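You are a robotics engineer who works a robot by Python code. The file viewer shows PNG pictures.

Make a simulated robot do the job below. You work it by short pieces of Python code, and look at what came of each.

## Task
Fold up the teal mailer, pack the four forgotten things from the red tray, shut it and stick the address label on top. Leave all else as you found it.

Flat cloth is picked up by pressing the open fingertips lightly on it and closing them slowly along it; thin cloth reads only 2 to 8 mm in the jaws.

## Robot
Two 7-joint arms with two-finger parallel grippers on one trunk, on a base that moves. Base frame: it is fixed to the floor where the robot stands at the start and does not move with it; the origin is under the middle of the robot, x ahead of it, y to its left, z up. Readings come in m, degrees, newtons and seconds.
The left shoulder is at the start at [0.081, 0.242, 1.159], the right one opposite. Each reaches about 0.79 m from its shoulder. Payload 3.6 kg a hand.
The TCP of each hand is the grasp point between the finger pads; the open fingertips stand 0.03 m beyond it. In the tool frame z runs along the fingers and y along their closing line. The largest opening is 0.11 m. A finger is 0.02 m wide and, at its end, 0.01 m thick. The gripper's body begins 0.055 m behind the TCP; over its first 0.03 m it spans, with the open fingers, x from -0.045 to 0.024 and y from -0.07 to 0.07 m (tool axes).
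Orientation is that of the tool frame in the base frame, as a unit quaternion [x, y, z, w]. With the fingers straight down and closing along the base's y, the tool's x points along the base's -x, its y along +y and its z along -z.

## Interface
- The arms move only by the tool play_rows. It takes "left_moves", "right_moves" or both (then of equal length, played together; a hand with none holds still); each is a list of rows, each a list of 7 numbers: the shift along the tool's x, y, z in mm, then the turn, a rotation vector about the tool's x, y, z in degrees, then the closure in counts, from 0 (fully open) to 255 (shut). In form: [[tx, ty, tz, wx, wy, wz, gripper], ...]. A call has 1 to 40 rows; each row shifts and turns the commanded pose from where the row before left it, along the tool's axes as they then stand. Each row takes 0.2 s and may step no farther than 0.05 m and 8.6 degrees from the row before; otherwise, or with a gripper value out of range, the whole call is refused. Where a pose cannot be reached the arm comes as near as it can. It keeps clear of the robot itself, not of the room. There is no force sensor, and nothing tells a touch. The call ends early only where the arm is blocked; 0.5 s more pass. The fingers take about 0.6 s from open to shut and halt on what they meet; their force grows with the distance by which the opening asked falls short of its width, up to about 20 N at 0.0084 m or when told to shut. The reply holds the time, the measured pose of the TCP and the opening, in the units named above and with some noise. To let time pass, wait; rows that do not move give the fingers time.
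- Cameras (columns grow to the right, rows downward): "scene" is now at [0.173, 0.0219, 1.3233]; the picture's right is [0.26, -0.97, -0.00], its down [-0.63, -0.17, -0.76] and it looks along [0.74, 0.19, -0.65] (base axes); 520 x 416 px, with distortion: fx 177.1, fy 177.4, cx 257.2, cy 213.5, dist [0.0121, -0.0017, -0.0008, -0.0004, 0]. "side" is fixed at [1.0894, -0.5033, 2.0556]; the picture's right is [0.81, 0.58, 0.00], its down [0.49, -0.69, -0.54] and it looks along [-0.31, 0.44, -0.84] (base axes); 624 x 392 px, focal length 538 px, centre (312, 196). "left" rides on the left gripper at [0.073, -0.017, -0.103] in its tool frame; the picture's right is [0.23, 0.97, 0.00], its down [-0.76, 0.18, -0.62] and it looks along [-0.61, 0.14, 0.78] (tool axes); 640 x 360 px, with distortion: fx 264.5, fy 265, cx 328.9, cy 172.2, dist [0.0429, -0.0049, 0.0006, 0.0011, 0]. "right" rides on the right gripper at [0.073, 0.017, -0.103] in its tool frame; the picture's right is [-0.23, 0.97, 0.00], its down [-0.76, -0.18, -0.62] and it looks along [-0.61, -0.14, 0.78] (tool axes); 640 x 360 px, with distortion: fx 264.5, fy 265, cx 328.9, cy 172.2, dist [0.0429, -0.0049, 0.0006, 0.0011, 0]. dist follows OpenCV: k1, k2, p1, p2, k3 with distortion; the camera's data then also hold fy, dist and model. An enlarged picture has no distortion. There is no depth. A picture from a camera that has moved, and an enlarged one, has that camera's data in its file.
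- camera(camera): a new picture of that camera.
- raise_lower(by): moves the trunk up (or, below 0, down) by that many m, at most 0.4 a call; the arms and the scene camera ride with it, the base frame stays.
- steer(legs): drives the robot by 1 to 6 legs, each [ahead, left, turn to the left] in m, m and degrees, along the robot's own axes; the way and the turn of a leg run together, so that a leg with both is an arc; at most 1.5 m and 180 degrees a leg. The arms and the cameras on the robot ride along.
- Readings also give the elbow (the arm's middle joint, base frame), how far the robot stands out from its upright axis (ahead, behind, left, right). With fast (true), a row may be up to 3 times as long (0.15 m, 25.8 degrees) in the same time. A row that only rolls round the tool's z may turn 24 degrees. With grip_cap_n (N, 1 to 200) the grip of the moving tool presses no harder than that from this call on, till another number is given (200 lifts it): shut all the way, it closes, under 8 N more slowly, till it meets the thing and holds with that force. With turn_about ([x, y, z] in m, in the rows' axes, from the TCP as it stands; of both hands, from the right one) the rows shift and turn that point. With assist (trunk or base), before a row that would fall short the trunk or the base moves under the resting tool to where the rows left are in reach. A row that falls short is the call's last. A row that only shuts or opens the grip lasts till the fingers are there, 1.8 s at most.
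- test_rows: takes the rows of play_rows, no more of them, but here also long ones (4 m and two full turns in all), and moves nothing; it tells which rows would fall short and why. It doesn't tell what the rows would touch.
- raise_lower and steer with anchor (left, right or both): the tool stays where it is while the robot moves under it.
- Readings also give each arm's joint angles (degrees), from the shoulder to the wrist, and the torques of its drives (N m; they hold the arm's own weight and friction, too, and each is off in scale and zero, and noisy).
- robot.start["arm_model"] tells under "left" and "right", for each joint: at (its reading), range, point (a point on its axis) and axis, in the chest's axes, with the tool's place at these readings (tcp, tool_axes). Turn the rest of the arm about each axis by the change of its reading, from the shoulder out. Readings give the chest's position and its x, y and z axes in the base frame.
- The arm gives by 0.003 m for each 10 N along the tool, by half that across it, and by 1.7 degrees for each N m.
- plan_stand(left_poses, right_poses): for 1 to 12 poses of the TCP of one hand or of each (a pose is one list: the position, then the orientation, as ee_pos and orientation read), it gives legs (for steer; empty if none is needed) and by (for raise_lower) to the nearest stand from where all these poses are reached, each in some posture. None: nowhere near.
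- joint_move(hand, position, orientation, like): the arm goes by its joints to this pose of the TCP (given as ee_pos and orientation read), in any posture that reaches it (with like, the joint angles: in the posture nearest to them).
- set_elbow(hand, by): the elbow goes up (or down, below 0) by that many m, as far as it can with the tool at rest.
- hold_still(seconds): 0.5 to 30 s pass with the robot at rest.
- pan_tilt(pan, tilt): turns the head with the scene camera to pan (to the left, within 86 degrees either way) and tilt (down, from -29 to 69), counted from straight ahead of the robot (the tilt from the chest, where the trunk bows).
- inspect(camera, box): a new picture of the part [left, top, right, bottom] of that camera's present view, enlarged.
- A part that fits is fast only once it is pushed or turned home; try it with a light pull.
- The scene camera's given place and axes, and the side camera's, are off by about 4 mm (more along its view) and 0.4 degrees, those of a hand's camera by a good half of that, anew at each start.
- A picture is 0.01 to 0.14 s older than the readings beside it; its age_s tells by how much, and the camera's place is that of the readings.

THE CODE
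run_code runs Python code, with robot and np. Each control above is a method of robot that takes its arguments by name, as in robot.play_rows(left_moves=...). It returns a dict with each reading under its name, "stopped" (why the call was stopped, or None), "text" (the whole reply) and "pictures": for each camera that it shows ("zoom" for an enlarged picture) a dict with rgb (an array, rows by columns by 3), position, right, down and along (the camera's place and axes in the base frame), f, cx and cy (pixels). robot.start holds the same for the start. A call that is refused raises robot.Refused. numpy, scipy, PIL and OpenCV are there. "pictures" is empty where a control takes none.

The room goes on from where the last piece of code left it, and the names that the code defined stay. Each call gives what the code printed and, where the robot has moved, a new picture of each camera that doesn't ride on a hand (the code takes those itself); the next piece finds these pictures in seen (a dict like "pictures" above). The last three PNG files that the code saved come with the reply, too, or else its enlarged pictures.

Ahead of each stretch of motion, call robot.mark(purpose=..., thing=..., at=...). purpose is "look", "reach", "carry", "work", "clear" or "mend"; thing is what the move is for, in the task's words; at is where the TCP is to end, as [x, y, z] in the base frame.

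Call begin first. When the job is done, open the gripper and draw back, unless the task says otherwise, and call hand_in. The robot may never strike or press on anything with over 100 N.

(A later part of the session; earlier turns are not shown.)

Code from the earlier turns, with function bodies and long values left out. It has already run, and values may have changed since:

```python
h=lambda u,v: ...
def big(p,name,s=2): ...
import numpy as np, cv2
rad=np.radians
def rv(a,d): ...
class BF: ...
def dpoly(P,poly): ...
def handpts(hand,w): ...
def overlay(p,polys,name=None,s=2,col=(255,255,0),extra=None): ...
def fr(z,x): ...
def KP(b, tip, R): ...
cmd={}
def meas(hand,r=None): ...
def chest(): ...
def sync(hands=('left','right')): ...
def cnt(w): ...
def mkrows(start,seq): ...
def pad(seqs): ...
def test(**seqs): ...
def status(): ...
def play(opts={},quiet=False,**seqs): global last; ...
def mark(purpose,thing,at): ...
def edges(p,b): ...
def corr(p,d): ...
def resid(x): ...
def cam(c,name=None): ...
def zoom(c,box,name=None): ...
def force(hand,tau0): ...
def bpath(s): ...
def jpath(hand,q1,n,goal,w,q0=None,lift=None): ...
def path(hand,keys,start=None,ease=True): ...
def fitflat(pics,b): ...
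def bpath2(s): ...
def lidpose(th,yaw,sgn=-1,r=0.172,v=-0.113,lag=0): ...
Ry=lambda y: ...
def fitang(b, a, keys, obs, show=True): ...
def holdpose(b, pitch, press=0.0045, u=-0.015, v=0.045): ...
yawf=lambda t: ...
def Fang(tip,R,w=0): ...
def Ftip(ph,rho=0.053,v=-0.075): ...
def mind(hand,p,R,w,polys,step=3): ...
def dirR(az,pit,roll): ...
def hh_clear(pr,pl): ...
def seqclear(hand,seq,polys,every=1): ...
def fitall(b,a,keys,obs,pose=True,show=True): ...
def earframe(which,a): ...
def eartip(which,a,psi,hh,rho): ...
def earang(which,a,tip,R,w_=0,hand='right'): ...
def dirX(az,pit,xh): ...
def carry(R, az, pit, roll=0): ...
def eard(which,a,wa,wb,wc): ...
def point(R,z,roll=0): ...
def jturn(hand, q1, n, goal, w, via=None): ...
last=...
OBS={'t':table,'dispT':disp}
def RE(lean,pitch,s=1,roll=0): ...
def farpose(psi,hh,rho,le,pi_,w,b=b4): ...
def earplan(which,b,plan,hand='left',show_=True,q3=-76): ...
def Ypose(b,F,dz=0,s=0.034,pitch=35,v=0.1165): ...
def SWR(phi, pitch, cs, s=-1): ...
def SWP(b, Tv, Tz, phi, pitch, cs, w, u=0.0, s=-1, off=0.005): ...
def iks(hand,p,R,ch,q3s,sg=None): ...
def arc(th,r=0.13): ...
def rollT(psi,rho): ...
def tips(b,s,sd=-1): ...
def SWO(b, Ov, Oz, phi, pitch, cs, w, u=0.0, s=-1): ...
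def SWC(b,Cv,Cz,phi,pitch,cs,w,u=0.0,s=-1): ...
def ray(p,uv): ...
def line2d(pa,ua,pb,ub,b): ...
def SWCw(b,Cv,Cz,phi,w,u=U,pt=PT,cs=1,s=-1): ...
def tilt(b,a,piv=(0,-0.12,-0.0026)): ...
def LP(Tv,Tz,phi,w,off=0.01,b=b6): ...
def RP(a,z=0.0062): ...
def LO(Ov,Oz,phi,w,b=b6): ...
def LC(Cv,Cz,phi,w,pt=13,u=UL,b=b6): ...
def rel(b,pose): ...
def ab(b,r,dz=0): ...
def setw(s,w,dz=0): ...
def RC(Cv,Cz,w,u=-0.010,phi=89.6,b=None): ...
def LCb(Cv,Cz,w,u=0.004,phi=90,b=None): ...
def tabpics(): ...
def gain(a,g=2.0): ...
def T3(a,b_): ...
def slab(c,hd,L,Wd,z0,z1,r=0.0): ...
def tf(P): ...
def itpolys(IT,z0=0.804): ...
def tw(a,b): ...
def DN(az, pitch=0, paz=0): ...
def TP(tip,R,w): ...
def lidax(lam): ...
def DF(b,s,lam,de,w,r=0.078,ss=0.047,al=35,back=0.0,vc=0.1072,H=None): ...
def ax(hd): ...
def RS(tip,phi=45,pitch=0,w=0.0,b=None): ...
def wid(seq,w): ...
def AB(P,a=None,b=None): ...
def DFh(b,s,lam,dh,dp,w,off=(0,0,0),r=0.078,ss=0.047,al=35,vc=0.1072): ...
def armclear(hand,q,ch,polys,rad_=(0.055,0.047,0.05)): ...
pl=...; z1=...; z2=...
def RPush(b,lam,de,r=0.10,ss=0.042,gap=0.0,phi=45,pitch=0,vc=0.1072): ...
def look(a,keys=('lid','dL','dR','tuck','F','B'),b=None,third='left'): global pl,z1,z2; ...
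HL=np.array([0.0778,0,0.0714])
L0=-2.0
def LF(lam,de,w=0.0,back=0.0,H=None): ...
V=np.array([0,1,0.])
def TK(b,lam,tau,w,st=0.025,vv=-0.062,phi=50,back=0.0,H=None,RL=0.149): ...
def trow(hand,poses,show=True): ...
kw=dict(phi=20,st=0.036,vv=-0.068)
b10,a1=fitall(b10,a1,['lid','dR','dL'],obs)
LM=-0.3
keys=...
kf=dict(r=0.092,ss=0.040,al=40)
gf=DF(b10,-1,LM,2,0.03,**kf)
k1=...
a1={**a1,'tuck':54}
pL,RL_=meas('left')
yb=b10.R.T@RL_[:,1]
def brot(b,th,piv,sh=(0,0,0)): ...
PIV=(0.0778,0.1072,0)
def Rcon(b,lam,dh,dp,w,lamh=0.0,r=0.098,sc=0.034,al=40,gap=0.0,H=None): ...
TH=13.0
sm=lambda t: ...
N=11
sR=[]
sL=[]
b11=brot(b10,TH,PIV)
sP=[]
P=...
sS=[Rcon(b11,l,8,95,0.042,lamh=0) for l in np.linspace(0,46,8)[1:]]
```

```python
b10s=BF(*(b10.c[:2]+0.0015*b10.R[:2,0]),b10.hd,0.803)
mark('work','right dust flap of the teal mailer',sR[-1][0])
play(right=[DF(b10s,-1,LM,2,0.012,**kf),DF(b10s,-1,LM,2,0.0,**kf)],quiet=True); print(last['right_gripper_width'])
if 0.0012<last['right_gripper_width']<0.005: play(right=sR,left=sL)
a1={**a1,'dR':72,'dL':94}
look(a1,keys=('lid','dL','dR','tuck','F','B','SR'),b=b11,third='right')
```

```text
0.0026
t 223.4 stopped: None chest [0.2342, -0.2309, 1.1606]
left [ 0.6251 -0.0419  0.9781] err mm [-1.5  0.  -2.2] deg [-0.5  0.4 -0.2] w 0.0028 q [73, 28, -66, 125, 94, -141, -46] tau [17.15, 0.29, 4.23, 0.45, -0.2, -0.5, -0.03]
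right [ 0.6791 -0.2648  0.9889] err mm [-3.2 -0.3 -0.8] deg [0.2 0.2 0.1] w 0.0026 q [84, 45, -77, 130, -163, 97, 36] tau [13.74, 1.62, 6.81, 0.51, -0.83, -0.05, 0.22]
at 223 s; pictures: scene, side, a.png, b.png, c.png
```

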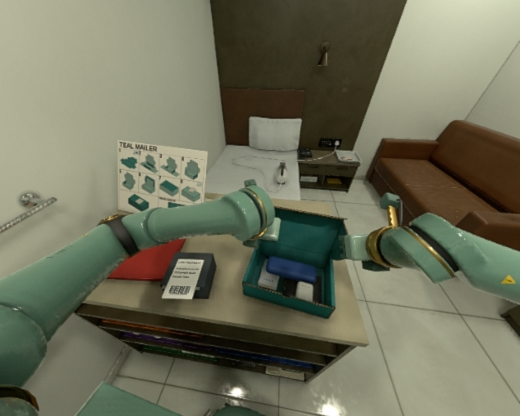

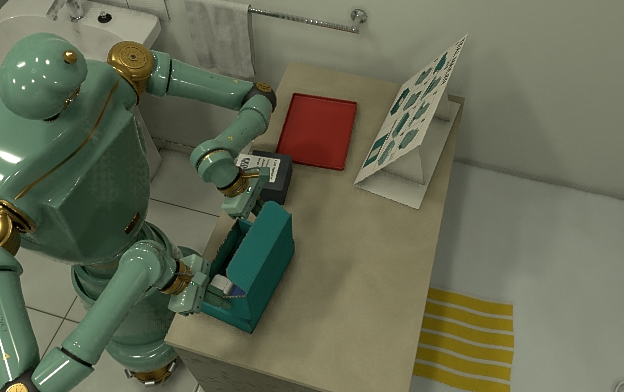

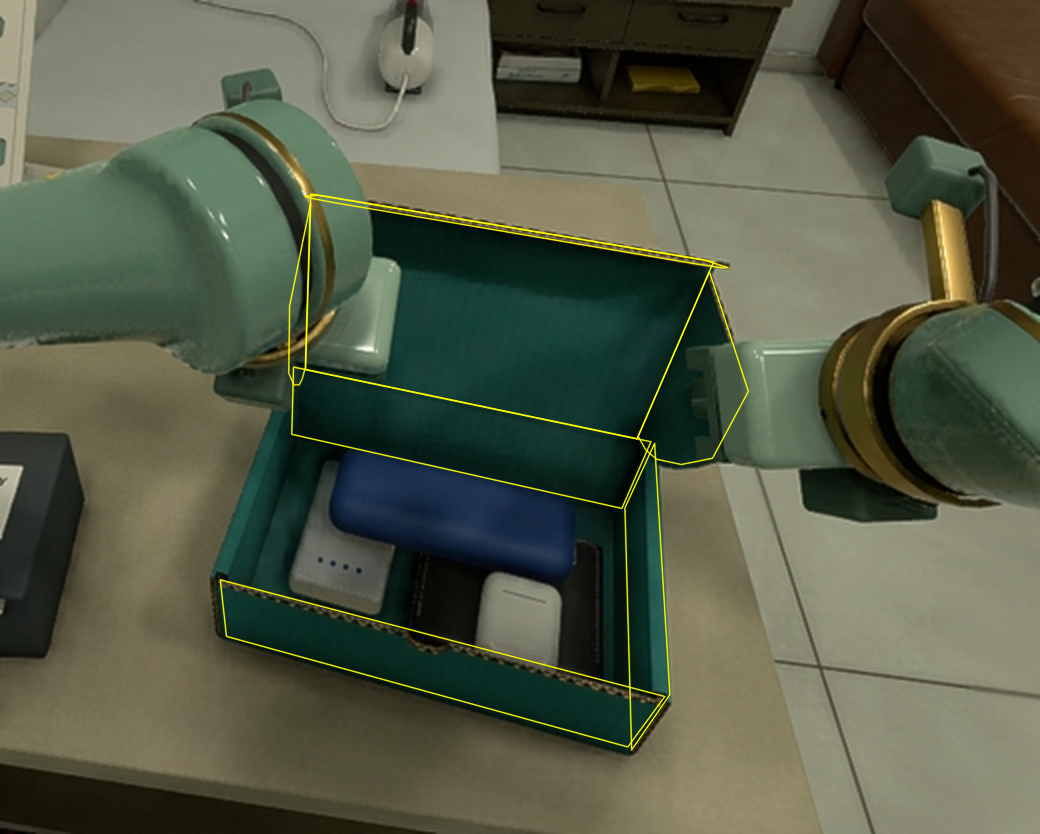

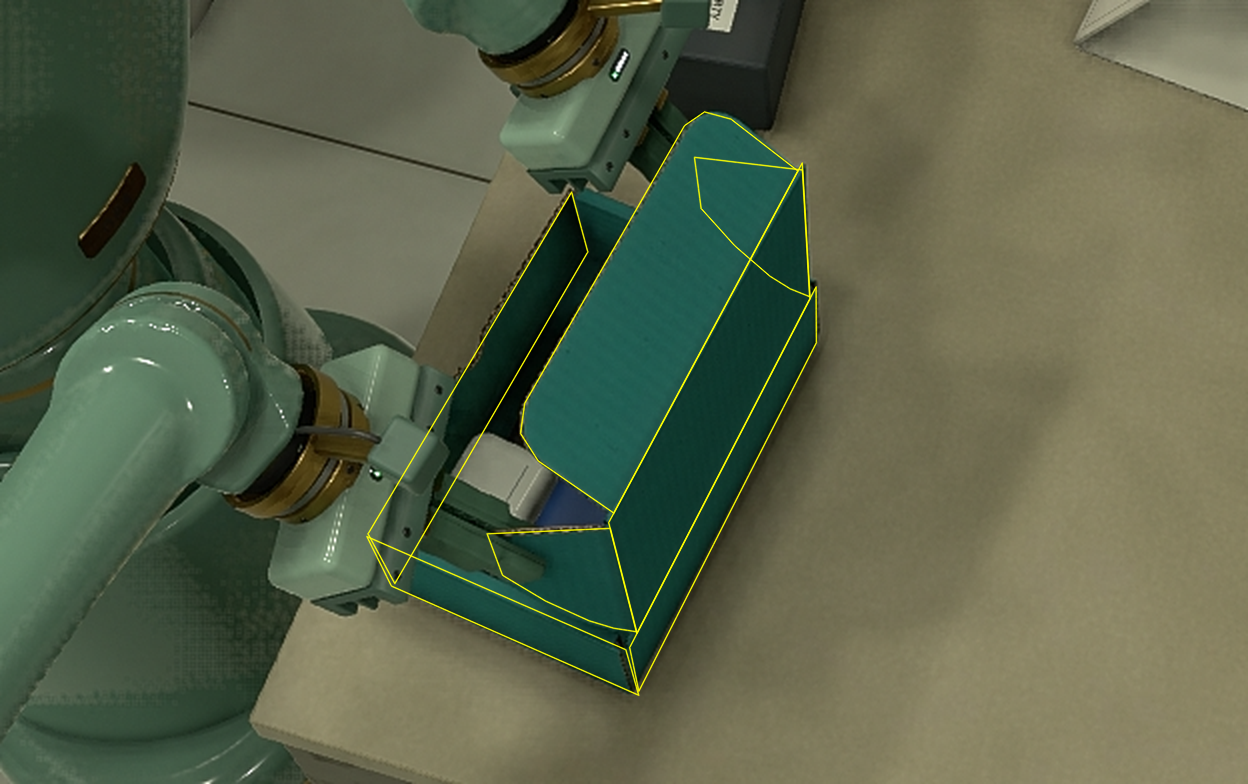

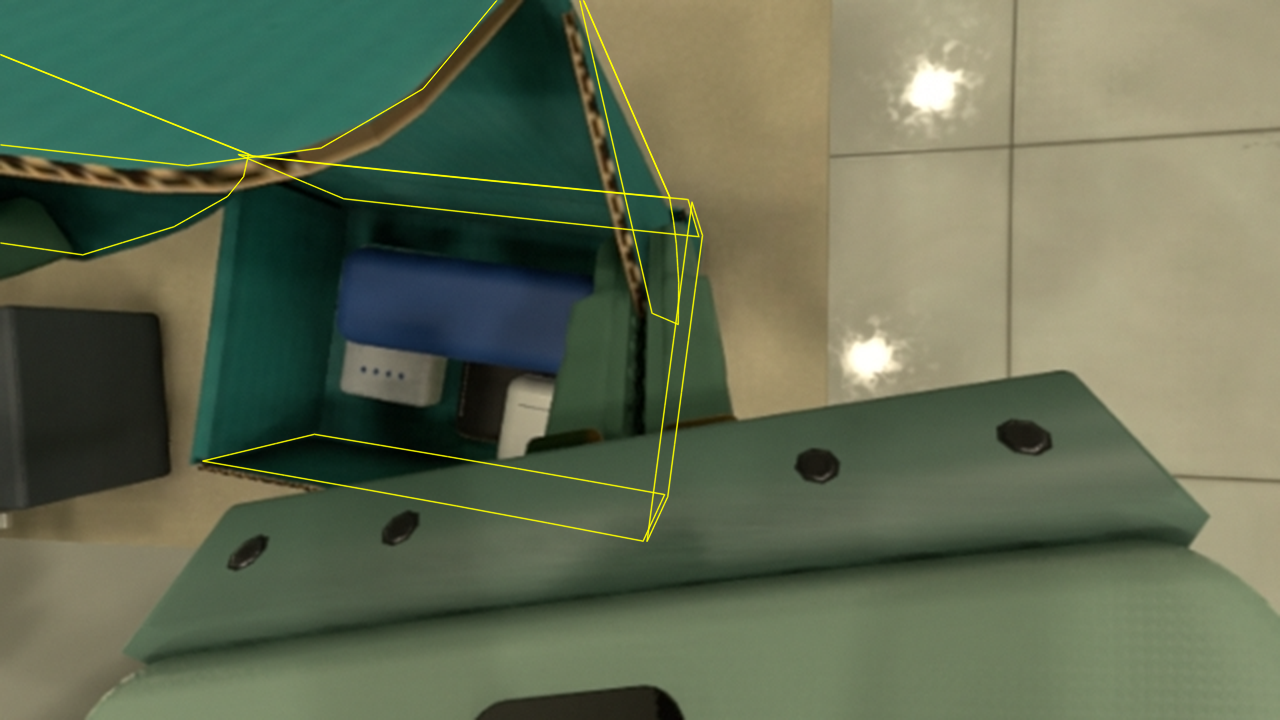

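```python
mark('work','right dust flap of the teal mailer',sP[-1][0])
play(right=sP)
a1={**a1,'dR':95,'dL':94}
look(a1,keys=('lid','dL','dR','tuck','F','B','SR','brR'),b=b11,third='right')
```

```text
t 225.8 stopped: None chest [0.2344, -0.2313, 1.1607]
left [ 0.6256 -0.0421  0.9781] err mm [-1.  -0.2 -2.2] deg [-0.4  0.4  0. ] w 0.0028 q [73, 28, -66, 125, 94, -141, -46] tau [17.09, -0.92, 4.78, 0.42, -0.45, -0.26, -0.15]
right [ 0.6771 -0.2694  0.991 ] err mm [-1.9 -1.4  2. ] deg [0.3 0.1 0.1] w 0.042 q [82, 52, -71, 111, -100, 73, -49] tau [13.53, -1.01, 6.96, 1.25, 0.37, -0.55, 0.09]
at 226 s; pictures: scene, side, a.png, b.png, c.png
```

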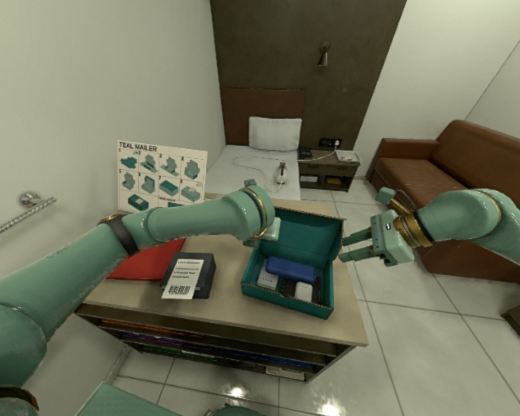

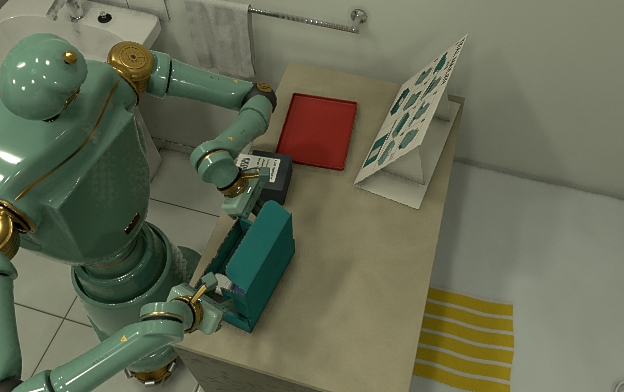

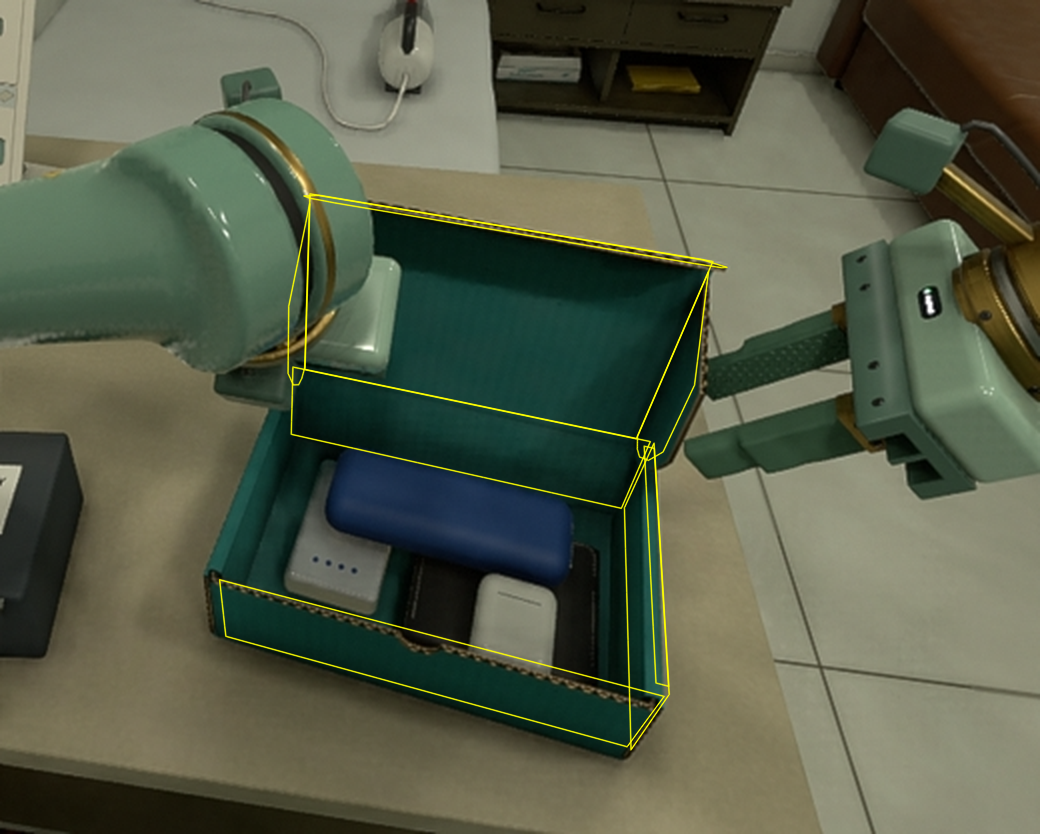

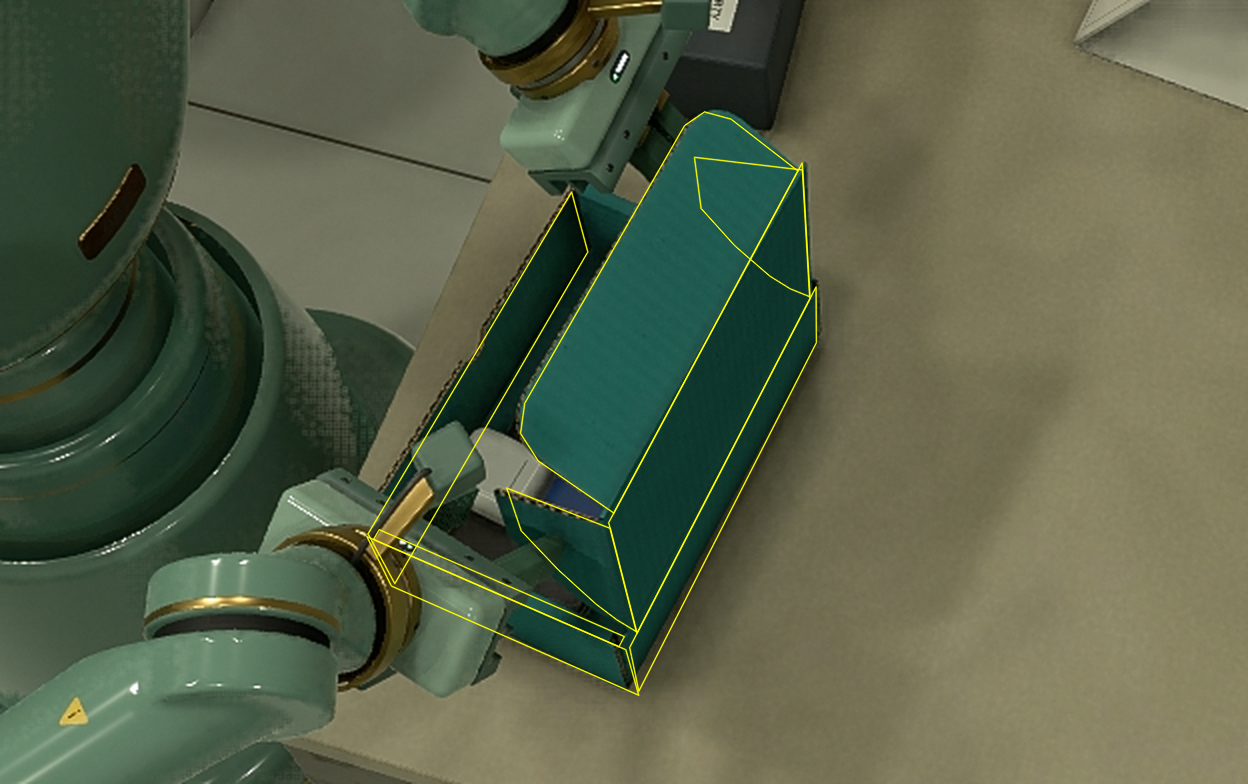

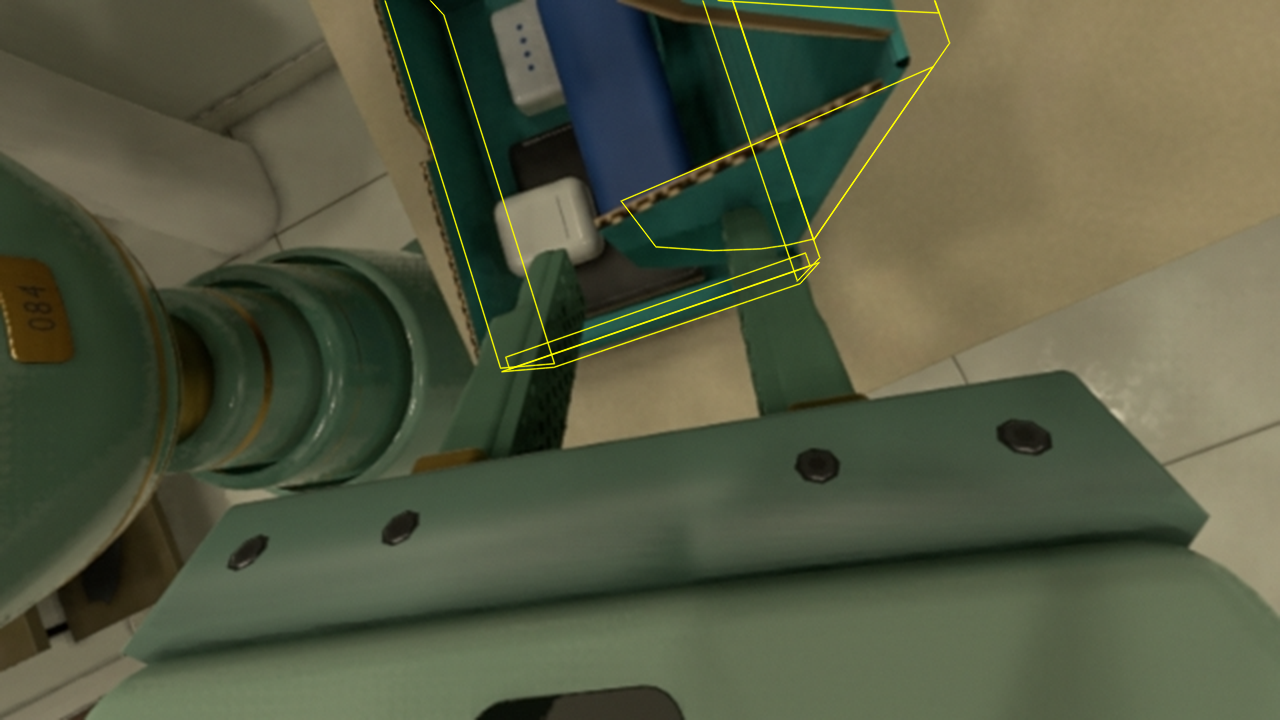

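```python
pr=pl; pL_=cam('left')
obs=[(z1,'F',2,h(214,579)),(z1,'F',3,h(658,707)),(z1,'F',0,h(624,754)),(z1,'dR',5,h(705,390)),(z1,'dR',4,h(671,457)),(z2,'dR',5,h(497,490)),(z2,'lid',3,h(607,511)),(z2,'lid',2,h(802,163)),(z2,'F',2,h(572,189)),(z2,'SR',1,h(631,691)),(pr,'dR',5,h(597,221)),(pr,'dR',4,h(632,262)),(pr,'lid',3,h(905,60))]
b12,a1=fitall(b11,a1,['lid','dR'],obs)
pL,RL_=meas('left'); yb=b12.R.T@RL_[:,1]; a1['dL']=90+np.degrees(np.arctan2(yb[0],-yb[1])); print('L flap angle',a1['dL'],yb.round(3), 'L tip',b12.inv(pL+0.03*RL_[:,2]).round(4))
P=b12.polys(a1); ks=('lid','dL','dR','tuck','F','B','brR','brL')
overlay(pr,{k:P[k] for k in ks},'a.png'); overlay(pL_,{k:P[k] for k in ks},'b.png')
```

```text
[ 0.6312 -0.1449 10.4231] {'lid': 1.4, 'dR': 91.1} res mm [-1.   1.1 -0.7  0.3 -2.3  2.2 -2.5  4.3 -1.4  4.2 -2.7 -1.4 -5.9  3.6
 -1.6 -0.9  0.2 -1.5 -1.4 -0.5  1.4  0.1  5.5 -0.9  2.3 -1.4]
L flap angle 94.9412502818056 [ 0.086 -0.996 -0.014] L tip [0.0295 0.1039 0.1501]
at 226 s; pictures: a.png, b.png
```

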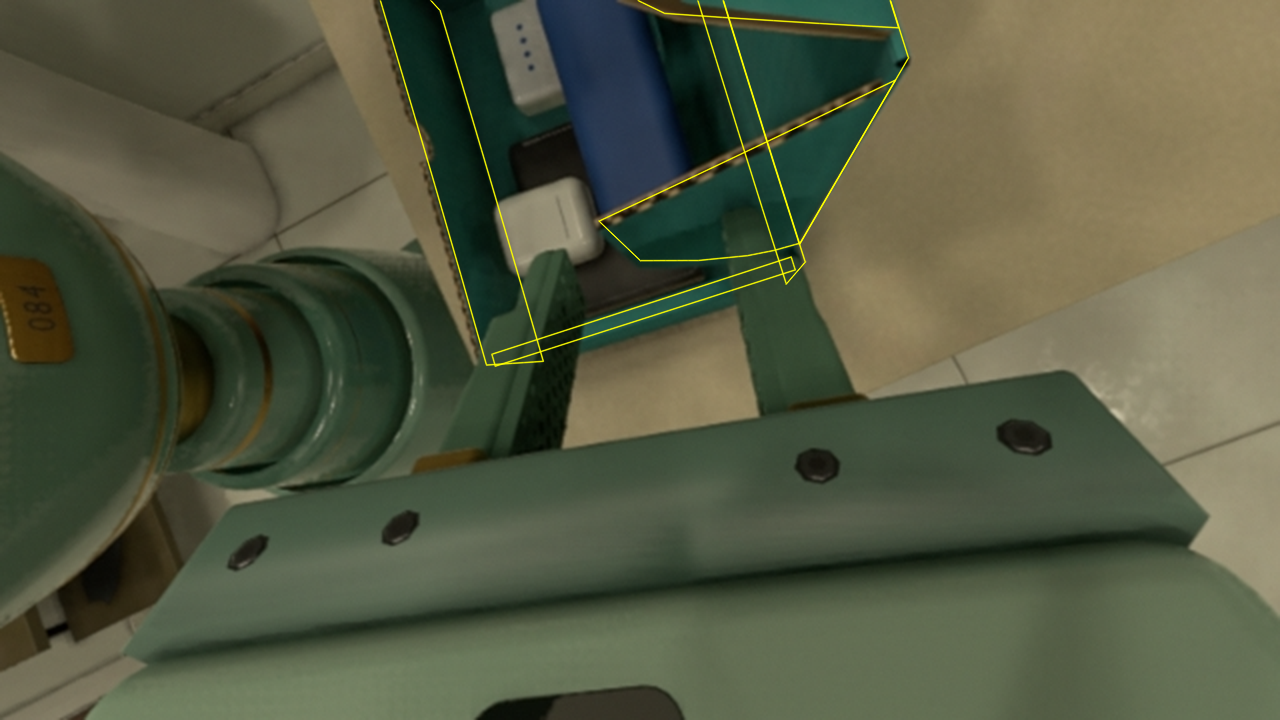

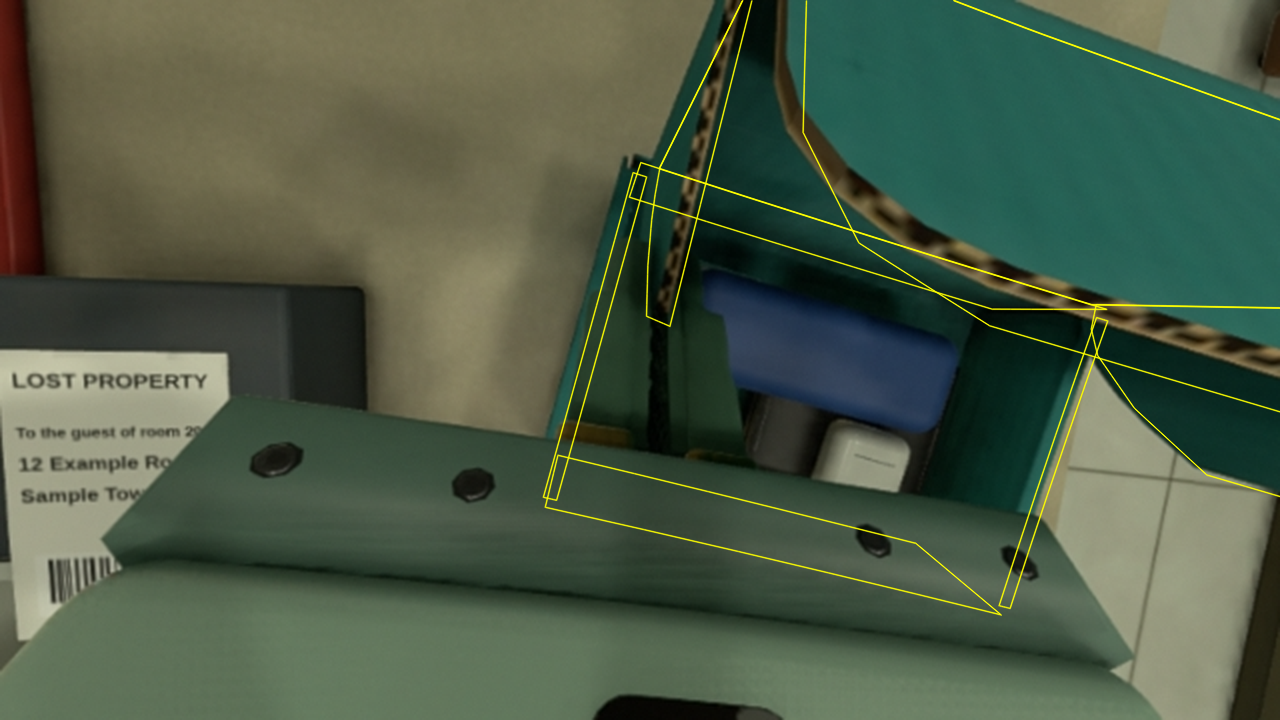

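```python
def swing(b,p,R,dl,H=None):
    Hw=b.p(*(HL if H is None else H)); Q=rv(b.R@[0,-1,0],dl); return Hw+Q@(p-Hw),Q@R
pL0,RL0=cmd['left'][:2]; pR0,RR0=cmd['right'][:2]
pm,Rm_=meas('right'); sg=np.sign(Rm_[:,1]@b12.R[:,0]); C0=pm+Rm_@[0.008,sg*0.023,0.028]; print('contact',b12.inv(C0).round(4))
lams=[46.3*(0.5*sm(t)+0.5*t) for t in np.linspace(0,1,10)[1:]]
sL=[(*swing(b12,pL0,RL0,l),0.0) for l in lams]
sR=[(pR0+swing(b12,C0,RR0,l)[0]-C0+b12.R[:,1]*0.003*min(1,l/8),RR0,0.042) for l in lams]
for l,a_,b_ in zip(lams,sL,sR):
    P=b12.polys({**a1,'lid':1.4+l}); W_={k:P[k] for k in('F','SL','SR','brL','brR','tuck')}
    print(round(l),end=' L '); 
    if l>35: seqclear('left',[a_],W_); seqclear('right',[b_],W_)
print(test(left=sL,right=sR))
```

```text
contact [ 0.0482 -0.1094  0.1716]
3 L 8 L 14 L 20 L 26 L 33 L 38 L 0:brL.24/tuck.28
0:tuck.33/tuck.45
43 L 0:brL.16/F.25
0:tuck.30/tuck.47
46 L 0:brL.11/F.23
0:tuck.27/tuck.49
left_moves 9 max step 14 mm 6.6 deg
right_moves 9 max step 12 mm 0.0 deg
every row is in reach
True
at 226 s; pictures: scene, side
```

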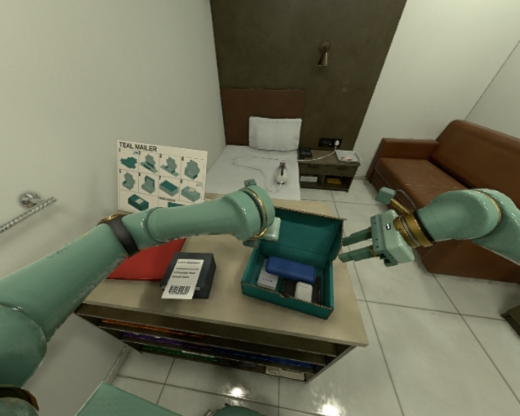

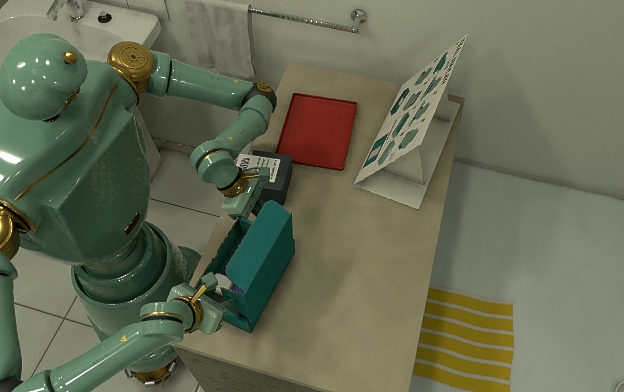

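```python
print(OBS.keys())
LAB=np.array([[0.4091,0.114,0.877],[0.441,0.0452,0.877],[0.5442,0.0928,0.877],[0.5123,0.1613,0.877]])
O={**OBS,'label':LAB}; ch=chest()
seqclear('left',sL[-3:],O)
for q in iks('left',sL[-1][0],sL[-1][1],ch,[-100,-80,-65,-50,-35,-20],-1): print(q,armclear('left',q,ch,O))
```

```text
dict_keys(['t', 'dispT', 'disp0', 'disp1', 'disp2', 'disp3', 'label'])
0:t.99/dispT.59 1:t.91/dispT.51 2:t.86/dispT.48
[55, 32, -100, 129, 6, -129, -38] ([0.364, 0.187, 0.957], [0.389, -0.1, 0.933], ['dispT.57', 'label.35', 't.76'])
[36, 32, -80, 129, -13, -110, -62] ([0.299, 0.174, 0.909], [0.391, -0.1, 0.934], ['label.74', 'label.47', 't.78'])
[21, 28, -65, 129, -25, -95, -78] ([0.244, 0.144, 0.878], [0.39, -0.1, 0.934], ['t.105', 'label.77', 't.77'])
[6, 20, -50, 129, -35, -77, -95] ([0.184, 0.093, 0.856], [0.388, -0.098, 0.931], ['t.166', 'label.98', 't.74'])
[-8, 4, -35, 129, -43, -54, -117] ([0.13, -0.001, 0.853], [0.391, -0.099, 0.933], ['label.233', 't.109', 't.77'])
[-22, -22, -20, 129, -29, -25, -165] ([0.104, -0.141, 0.901], [0.389, -0.098, 0.932], ['label.287', 't.108', 't.75'])
at 226 s; pictures: none, as the robot has not moved
```

```python
mark('work','lid of the teal mailer',sL[-1][0])
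play(left=sL,right=sR)
a1={**a1,'lid':47.7,'dR':94}
look(a1,keys=('lid','dL','dR','tuck','F','B','brL','brR'),b=b12,third='right')
```

```text
t 228.0 stopped: None chest [0.2347, -0.232, 1.1616]
left [ 0.5705 -0.0537  0.9039] err mm [-0.1 -1.5  2.4] deg [-0.4 -0.5  0. ] w 0.0028 q [59, 32, -104, 129, 10, -132, -33] tau [11.19, -0.2, 2.77, 2.69, 0.51, 0.41, -0.21]
right [ 0.6148 -0.2764  0.9358] err mm [-1.4  0.1 -0.8] deg [ 0.1  0.1 -0. ] w 0.042 q [73, 58, -74, 124, -109, 64, -39] tau [11.97, 0.18, 6.73, 2.36, 0.27, -0.7, -0.01]
at 228 s; pictures: scene, side, a.png, b.png, c.png
```

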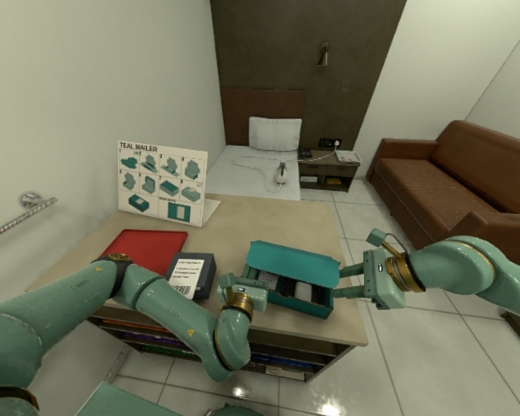

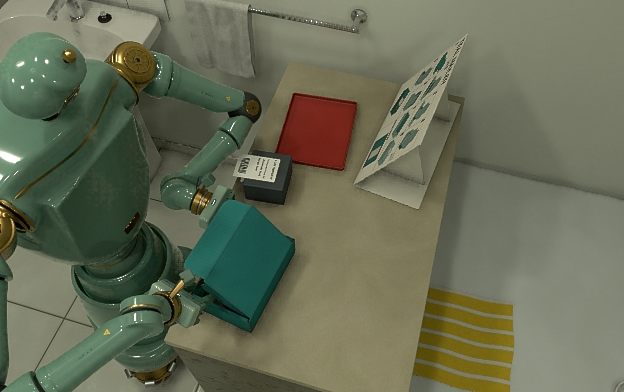

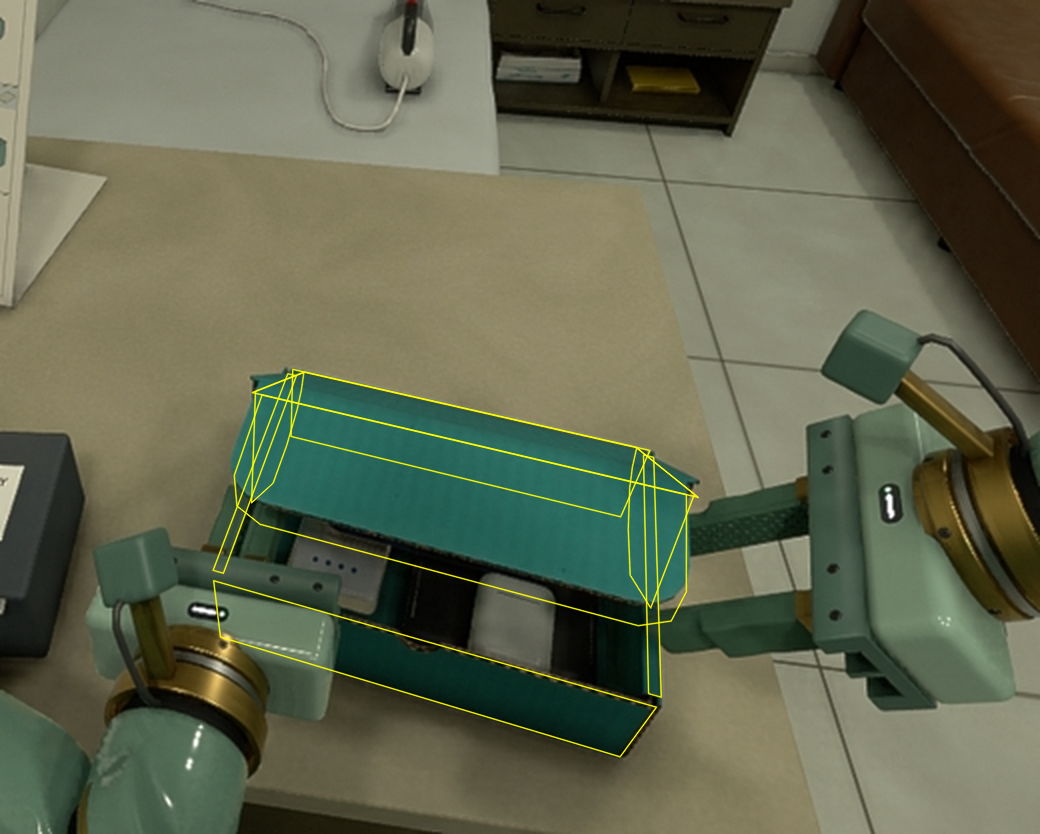

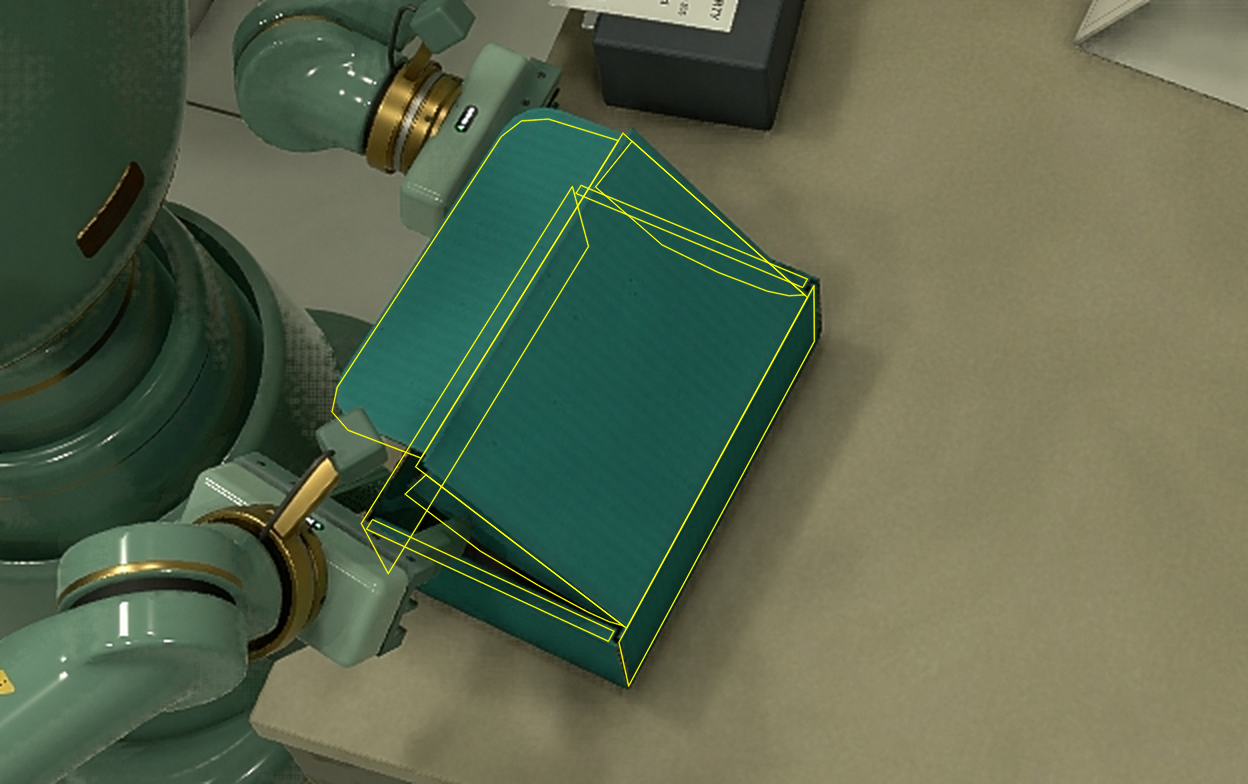

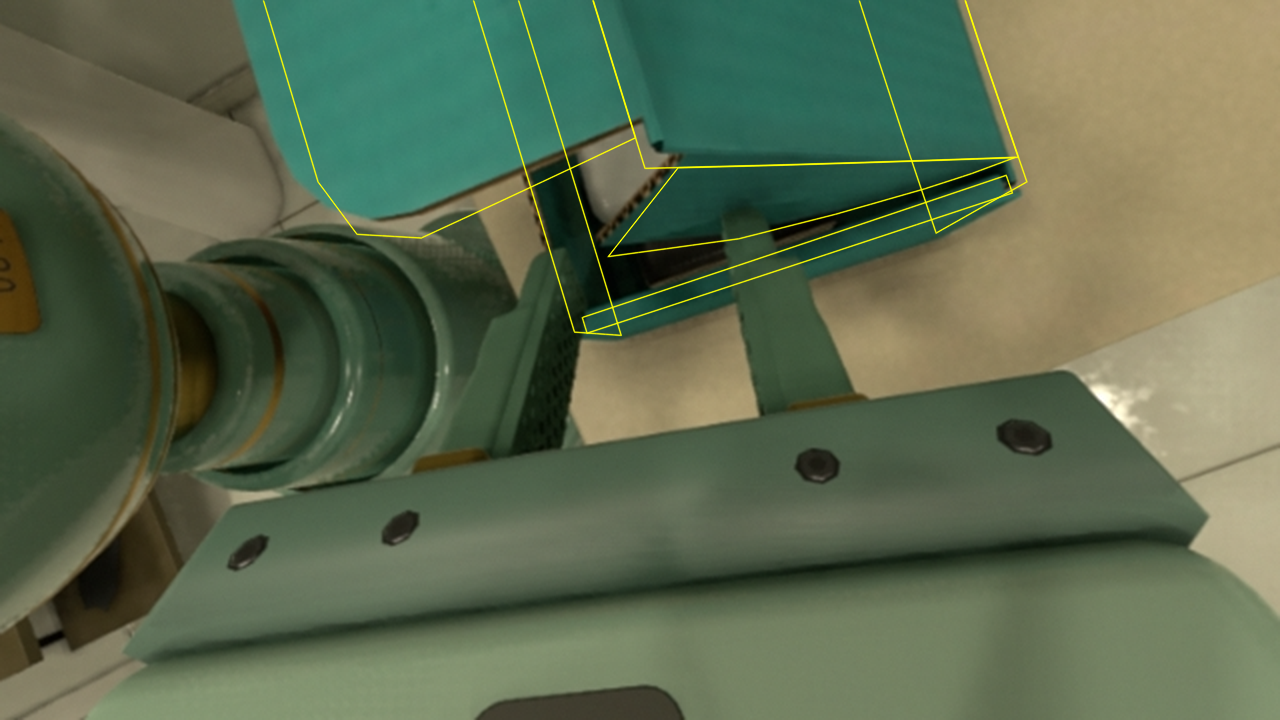

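```python
pr=pl; pL_=cam('left')
obs=[(z1,'F',3,h(660,707)),(z1,'F',0,h(624,755)),(z1,'lid',2,h(251,378)),(z1,'lid',3,h(698,483)),(z2,'lid',2,h(630,128)),(z2,'SR',1,h(631,688)),(z2,'SL',1,h(821,336)),(pr,'dR',5,h(599,238)),(pr,'lid',3,h(657,150)),(pr,'tuck',6,h(318,206)),(z1,'tuck',6,h(664,601))]
b13,a2=fitall(b12,a1,['lid','dR','tuck'],obs)
P=b13.polys(a2); ks=('lid','dL','dR','tuck','F','B','brR','brL')
overlay(pr,{k:P[k] for k in ks},'a.png'); overlay(pL_,{k:P[k] for k in ks},'b.png')
zz=zoom('right',(280,50,530,190)); big(zz,'c.png') if 0 else overlay(zz,{},'c.png')
```

```text
[ 0.631  -0.1438 10.0392] {'lid': 45.7, 'dR': 96.8, 'tuck': 48.9} res mm [-4.9  0.5 -4.8  1.6  1.   1.9 -0.4  2.5  0.5  1.6 -1.8  0.3 -1.1  1.8
  2.1 -0.5 -0.1 -2.7  1.   0.5  7.2  0.7]
at 228 s; pictures: a.png, b.png, c.png
```

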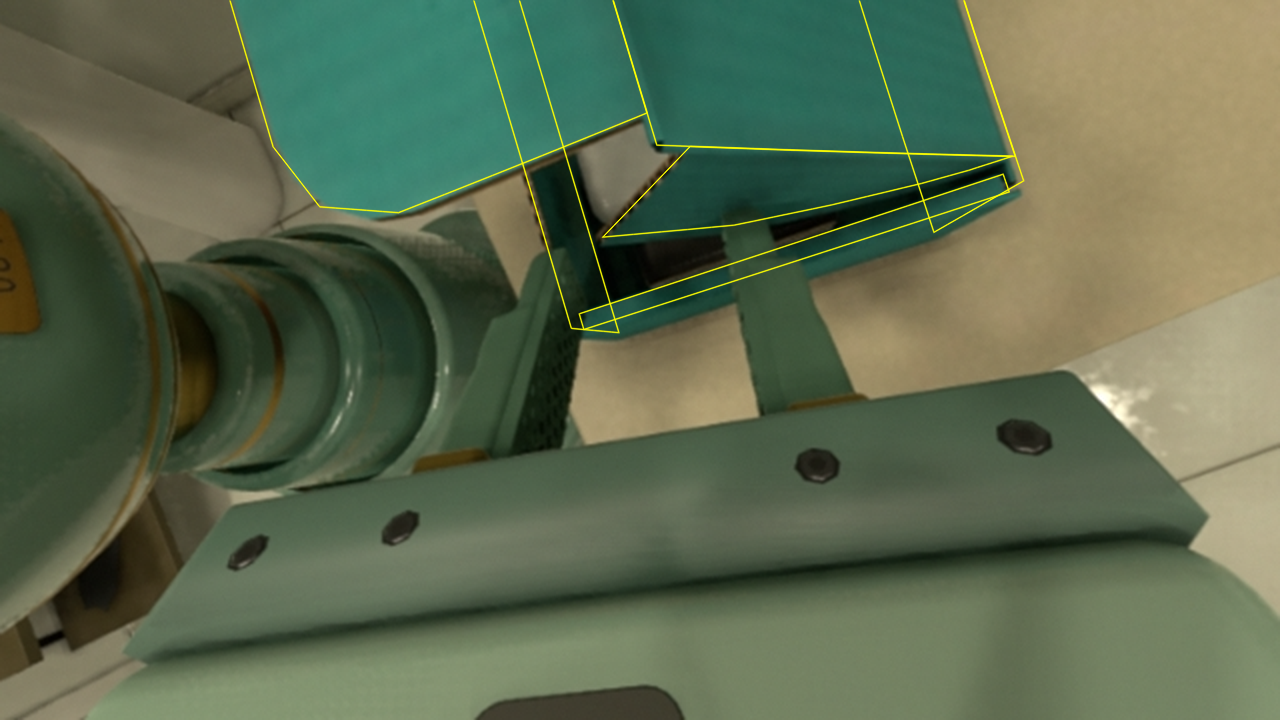

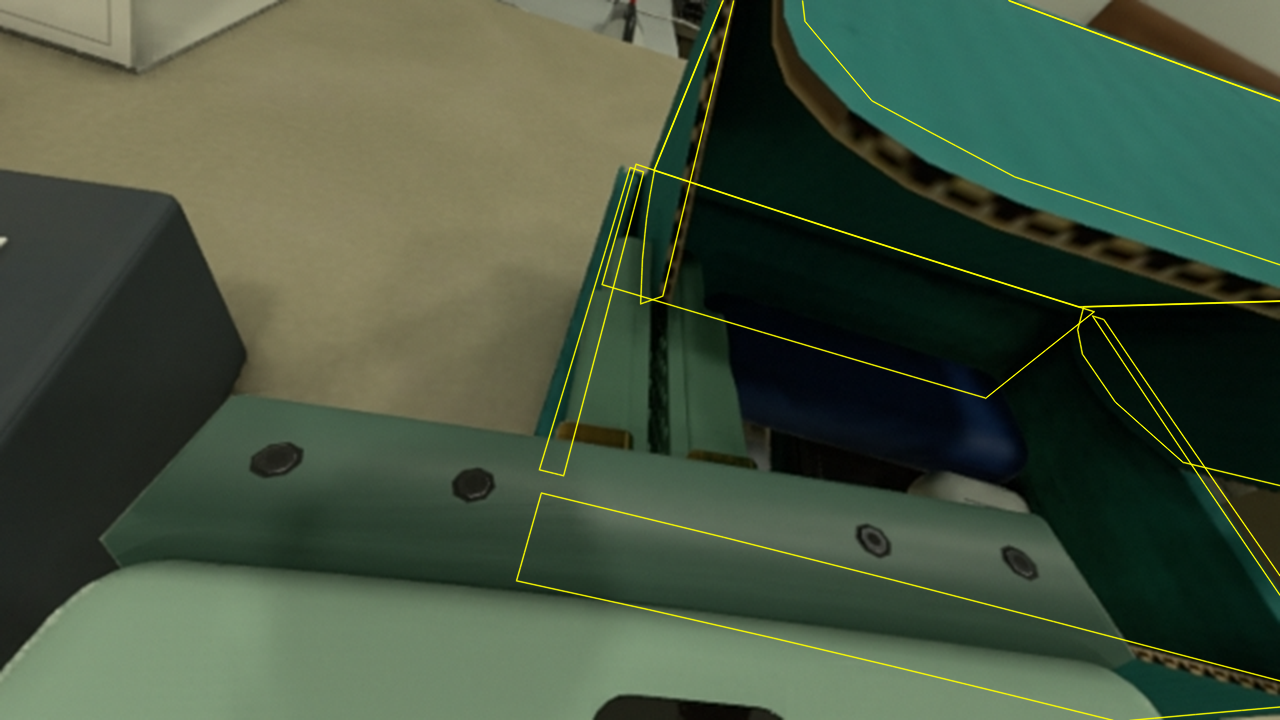

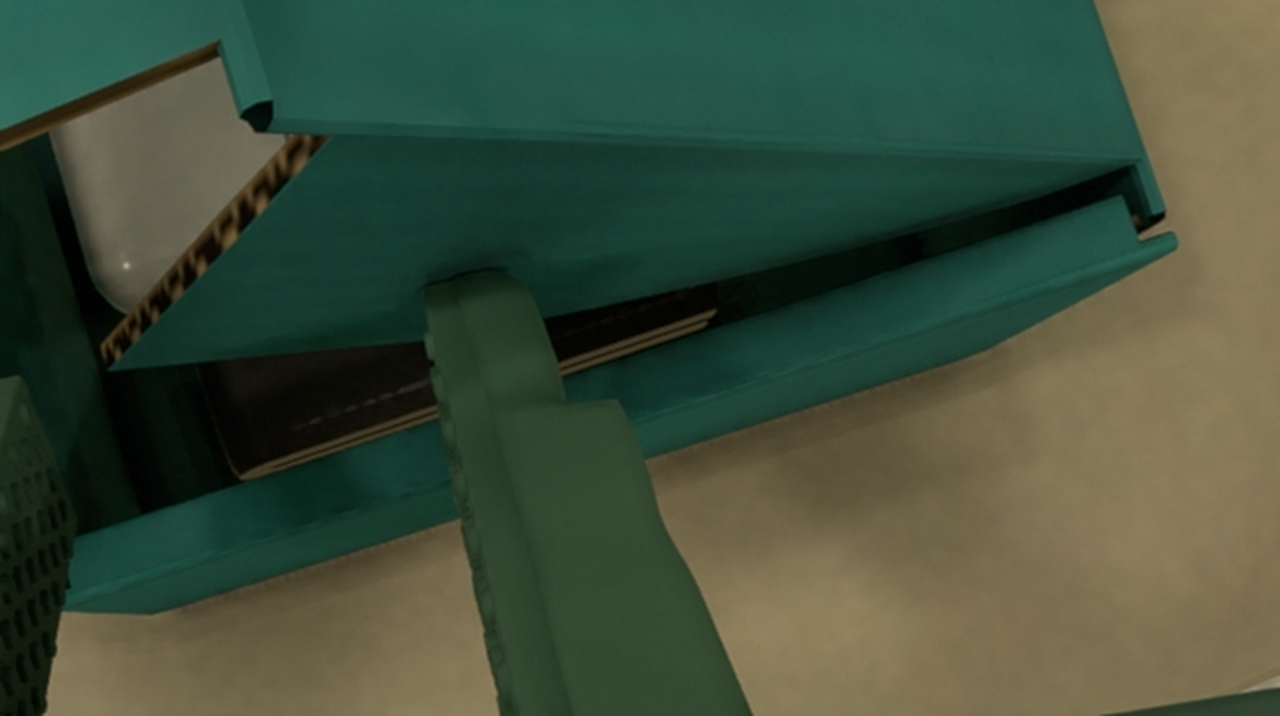

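```python
def CG(b,lam,tau,l,pitch,w=None,phi=52,vv=-0.04,gap=0.0,dw=0.0,H=None):
    er,en=lidax(lam); K=(HL if H is None else H)+0.149*er; et=np.cos(rad(tau))*er+np.sin(rad(tau))*en; nt=np.sin(rad(tau))*er-np.cos(rad(tau))*en
    R=b.R.T@RS([0,0,0],phi,pitch,b=b)[1]; yu=R[:,1]*np.sign(R[0,1]); rr=0.002
    A=K+l*et+(0.0013+rr+gap)*nt+vv*V            # centre of the near finger's rounded corner
    wc=((0.0013+rr)-(A-K)@(-en))/(yu@(-en))-2*rr # opening at which the far finger just meets the lid
    if w is None: w=wc+dw
    tip=A+yu*(w/2+rr)+R[:,0]*(0.01-rr)+R[:,2]*rr
    return (*KP(b,tip,R),float(w))
LM=44.0; ch=chest()
for lam,tau,l,pt in((44,52,.042,0),(44,80,.042,0),(44,104,.041,2),(56,105,.040,11),(68,105,.039,20),(70,105,.039,21)):
    q=CG(b13,lam,tau,l,pt,w=0.06 if tau<90 else None); P=b13.polys({**a2,'lid':lam+1.7,'tuck':tau,'dR':89})
    print(lam,tau,round(q[2],4),b13.inv(q[0]+0.03*q[1][:,2]).round(3),iks('right',q[0],q[1],ch,[-95,-75],1),end=' '); seqclear('right',[q],{k:P[k] for k in('F','brR','SR')}); seqclear('right',[q],{k:P[k] for k in('lid','tuck')})
print(b13.inv(cmd['right'][0]+0.03*cmd['right'][1][:,2]).round(4))
```

```text
44 52 0.06 [-0.036 -0.032  0.181] [[104, 43, -95, 119, -94, 58, -32], [87, 42, -75, 119, -107, 74, -35]] 0:F.104/brR.148
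0:tuck.0/lid.43
44 80 0.06 [-0.03  -0.032  0.161] [[101, 43, -95, 118, -96, 57, -33], [84, 42, -75, 118, -109, 73, -36]] 0:F.85/brR.128
0:tuck.0/lid.25
44 104 0.055 [-0.021 -0.032  0.15 ] [[99, 43, -95, 117, -99, 56, -33], [82, 41, -75, 117, -112, 72, -38]] 0:F.75/brR.117
0:lid.0/lid.17
56 105 0.0565 [-0.033 -0.032  0.127] [[94, 44, -95, 125, -119, 54, -23], [76, 43, -75, 125, -127, 69, -32]] 0:F.45/brR.90
0:lid.0/lid.16
68 105 0.0585 [-0.04  -0.032  0.103] [[87, 45, -95, 130, -140, 54, -15], [69, 44, -75, 130, -144, 68, -29]] 0:F.15/brR.61
0:lid.0/lid.16
70 105 0.0598 [-0.04  -0.032  0.098] [[85, 45, -95, 130, -143, 54, -15], [67, 44, -75, 130, -146, 68, -29]] 0:F.10/brR.56
0:lid.0/lid.16
[-0.0357 -0.1089  0.1106]
at 228 s; pictures: none, as the robot has not moved
```

```python
k1=[(*RS([-0.036,-0.128,0.140],52,0,0.05,b=b13),2),(*RS([-0.036,-0.126,0.192],52,0,0.06,b=b13),2),(*RS([-0.036,-0.075,0.203],52,0,0.061,b=b13),2),(*CG(b13,LM,52,.042,0,w=0.061,gap=0.003),2)]
sA=path('right',k1)
P=b13.polys(a2); seqclear('right',sA,{k:P[k] for k in('lid','tuck','dR','brR')})
sB=[CG(b13,LM,t,.042,p_,w=w_) for t,p_,w_ in((60,0,.061),(70,0,.061),(80,0,.061),(89,0.5,.060),(97,1,.058))]+[CG(b13,LM,104,.041,2,dw=0.001)]
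print([round(CG(b13,LM,t,.042,1)[2],4) for t in (80,89,97)])
if test(right=sA+sB):
    mark('work','tuck flap of the teal mailer',sB[-1][0]); play(right=sA+sB)
a2={**a2,'tuck':104,'dR':89}
look(a2,keys=('lid','dL','dR','tuck','F','brR'),b=b13,third='right')
```

```text
0:dR.9/lid.57 1:dR.14/lid.73 2:dR.16/lid.94 3:tuck.27/lid.111 4:tuck.21/lid.101 5:tuck.20/lid.84 6:tuck.11/lid.62 7:tuck.1/lid.46
[0.0563, 0.0579, 0.0581]
right_moves 14 max step 31 mm 3.9 deg
every row is in reach
t 231.2 stopped: None chest [0.2342, -0.232, 1.1618]
left [ 0.5689 -0.0524  0.9018] err mm [-1.7 -0.2  0.3] deg [-0.3 -0.5 -0.2] w 0.0024 q [59, 32, -104, 129, 9, -132, -33] tau [12.71, 0.23, 4.21, 2.42, -0.79, -0.34, -0.05]
right [ 0.617  -0.1968  0.9789] err mm [-2.1  0.8  2.3] deg [0.3 0.3 0. ] w 0.0562 q [83, 42, -76, 117, -111, 71, -37] tau [12.2, 0.66, 5.14, 0.66, -0.58, -0.33, 0.05]
at 231 s; pictures: scene, side, a.png, b.png, c.png
```

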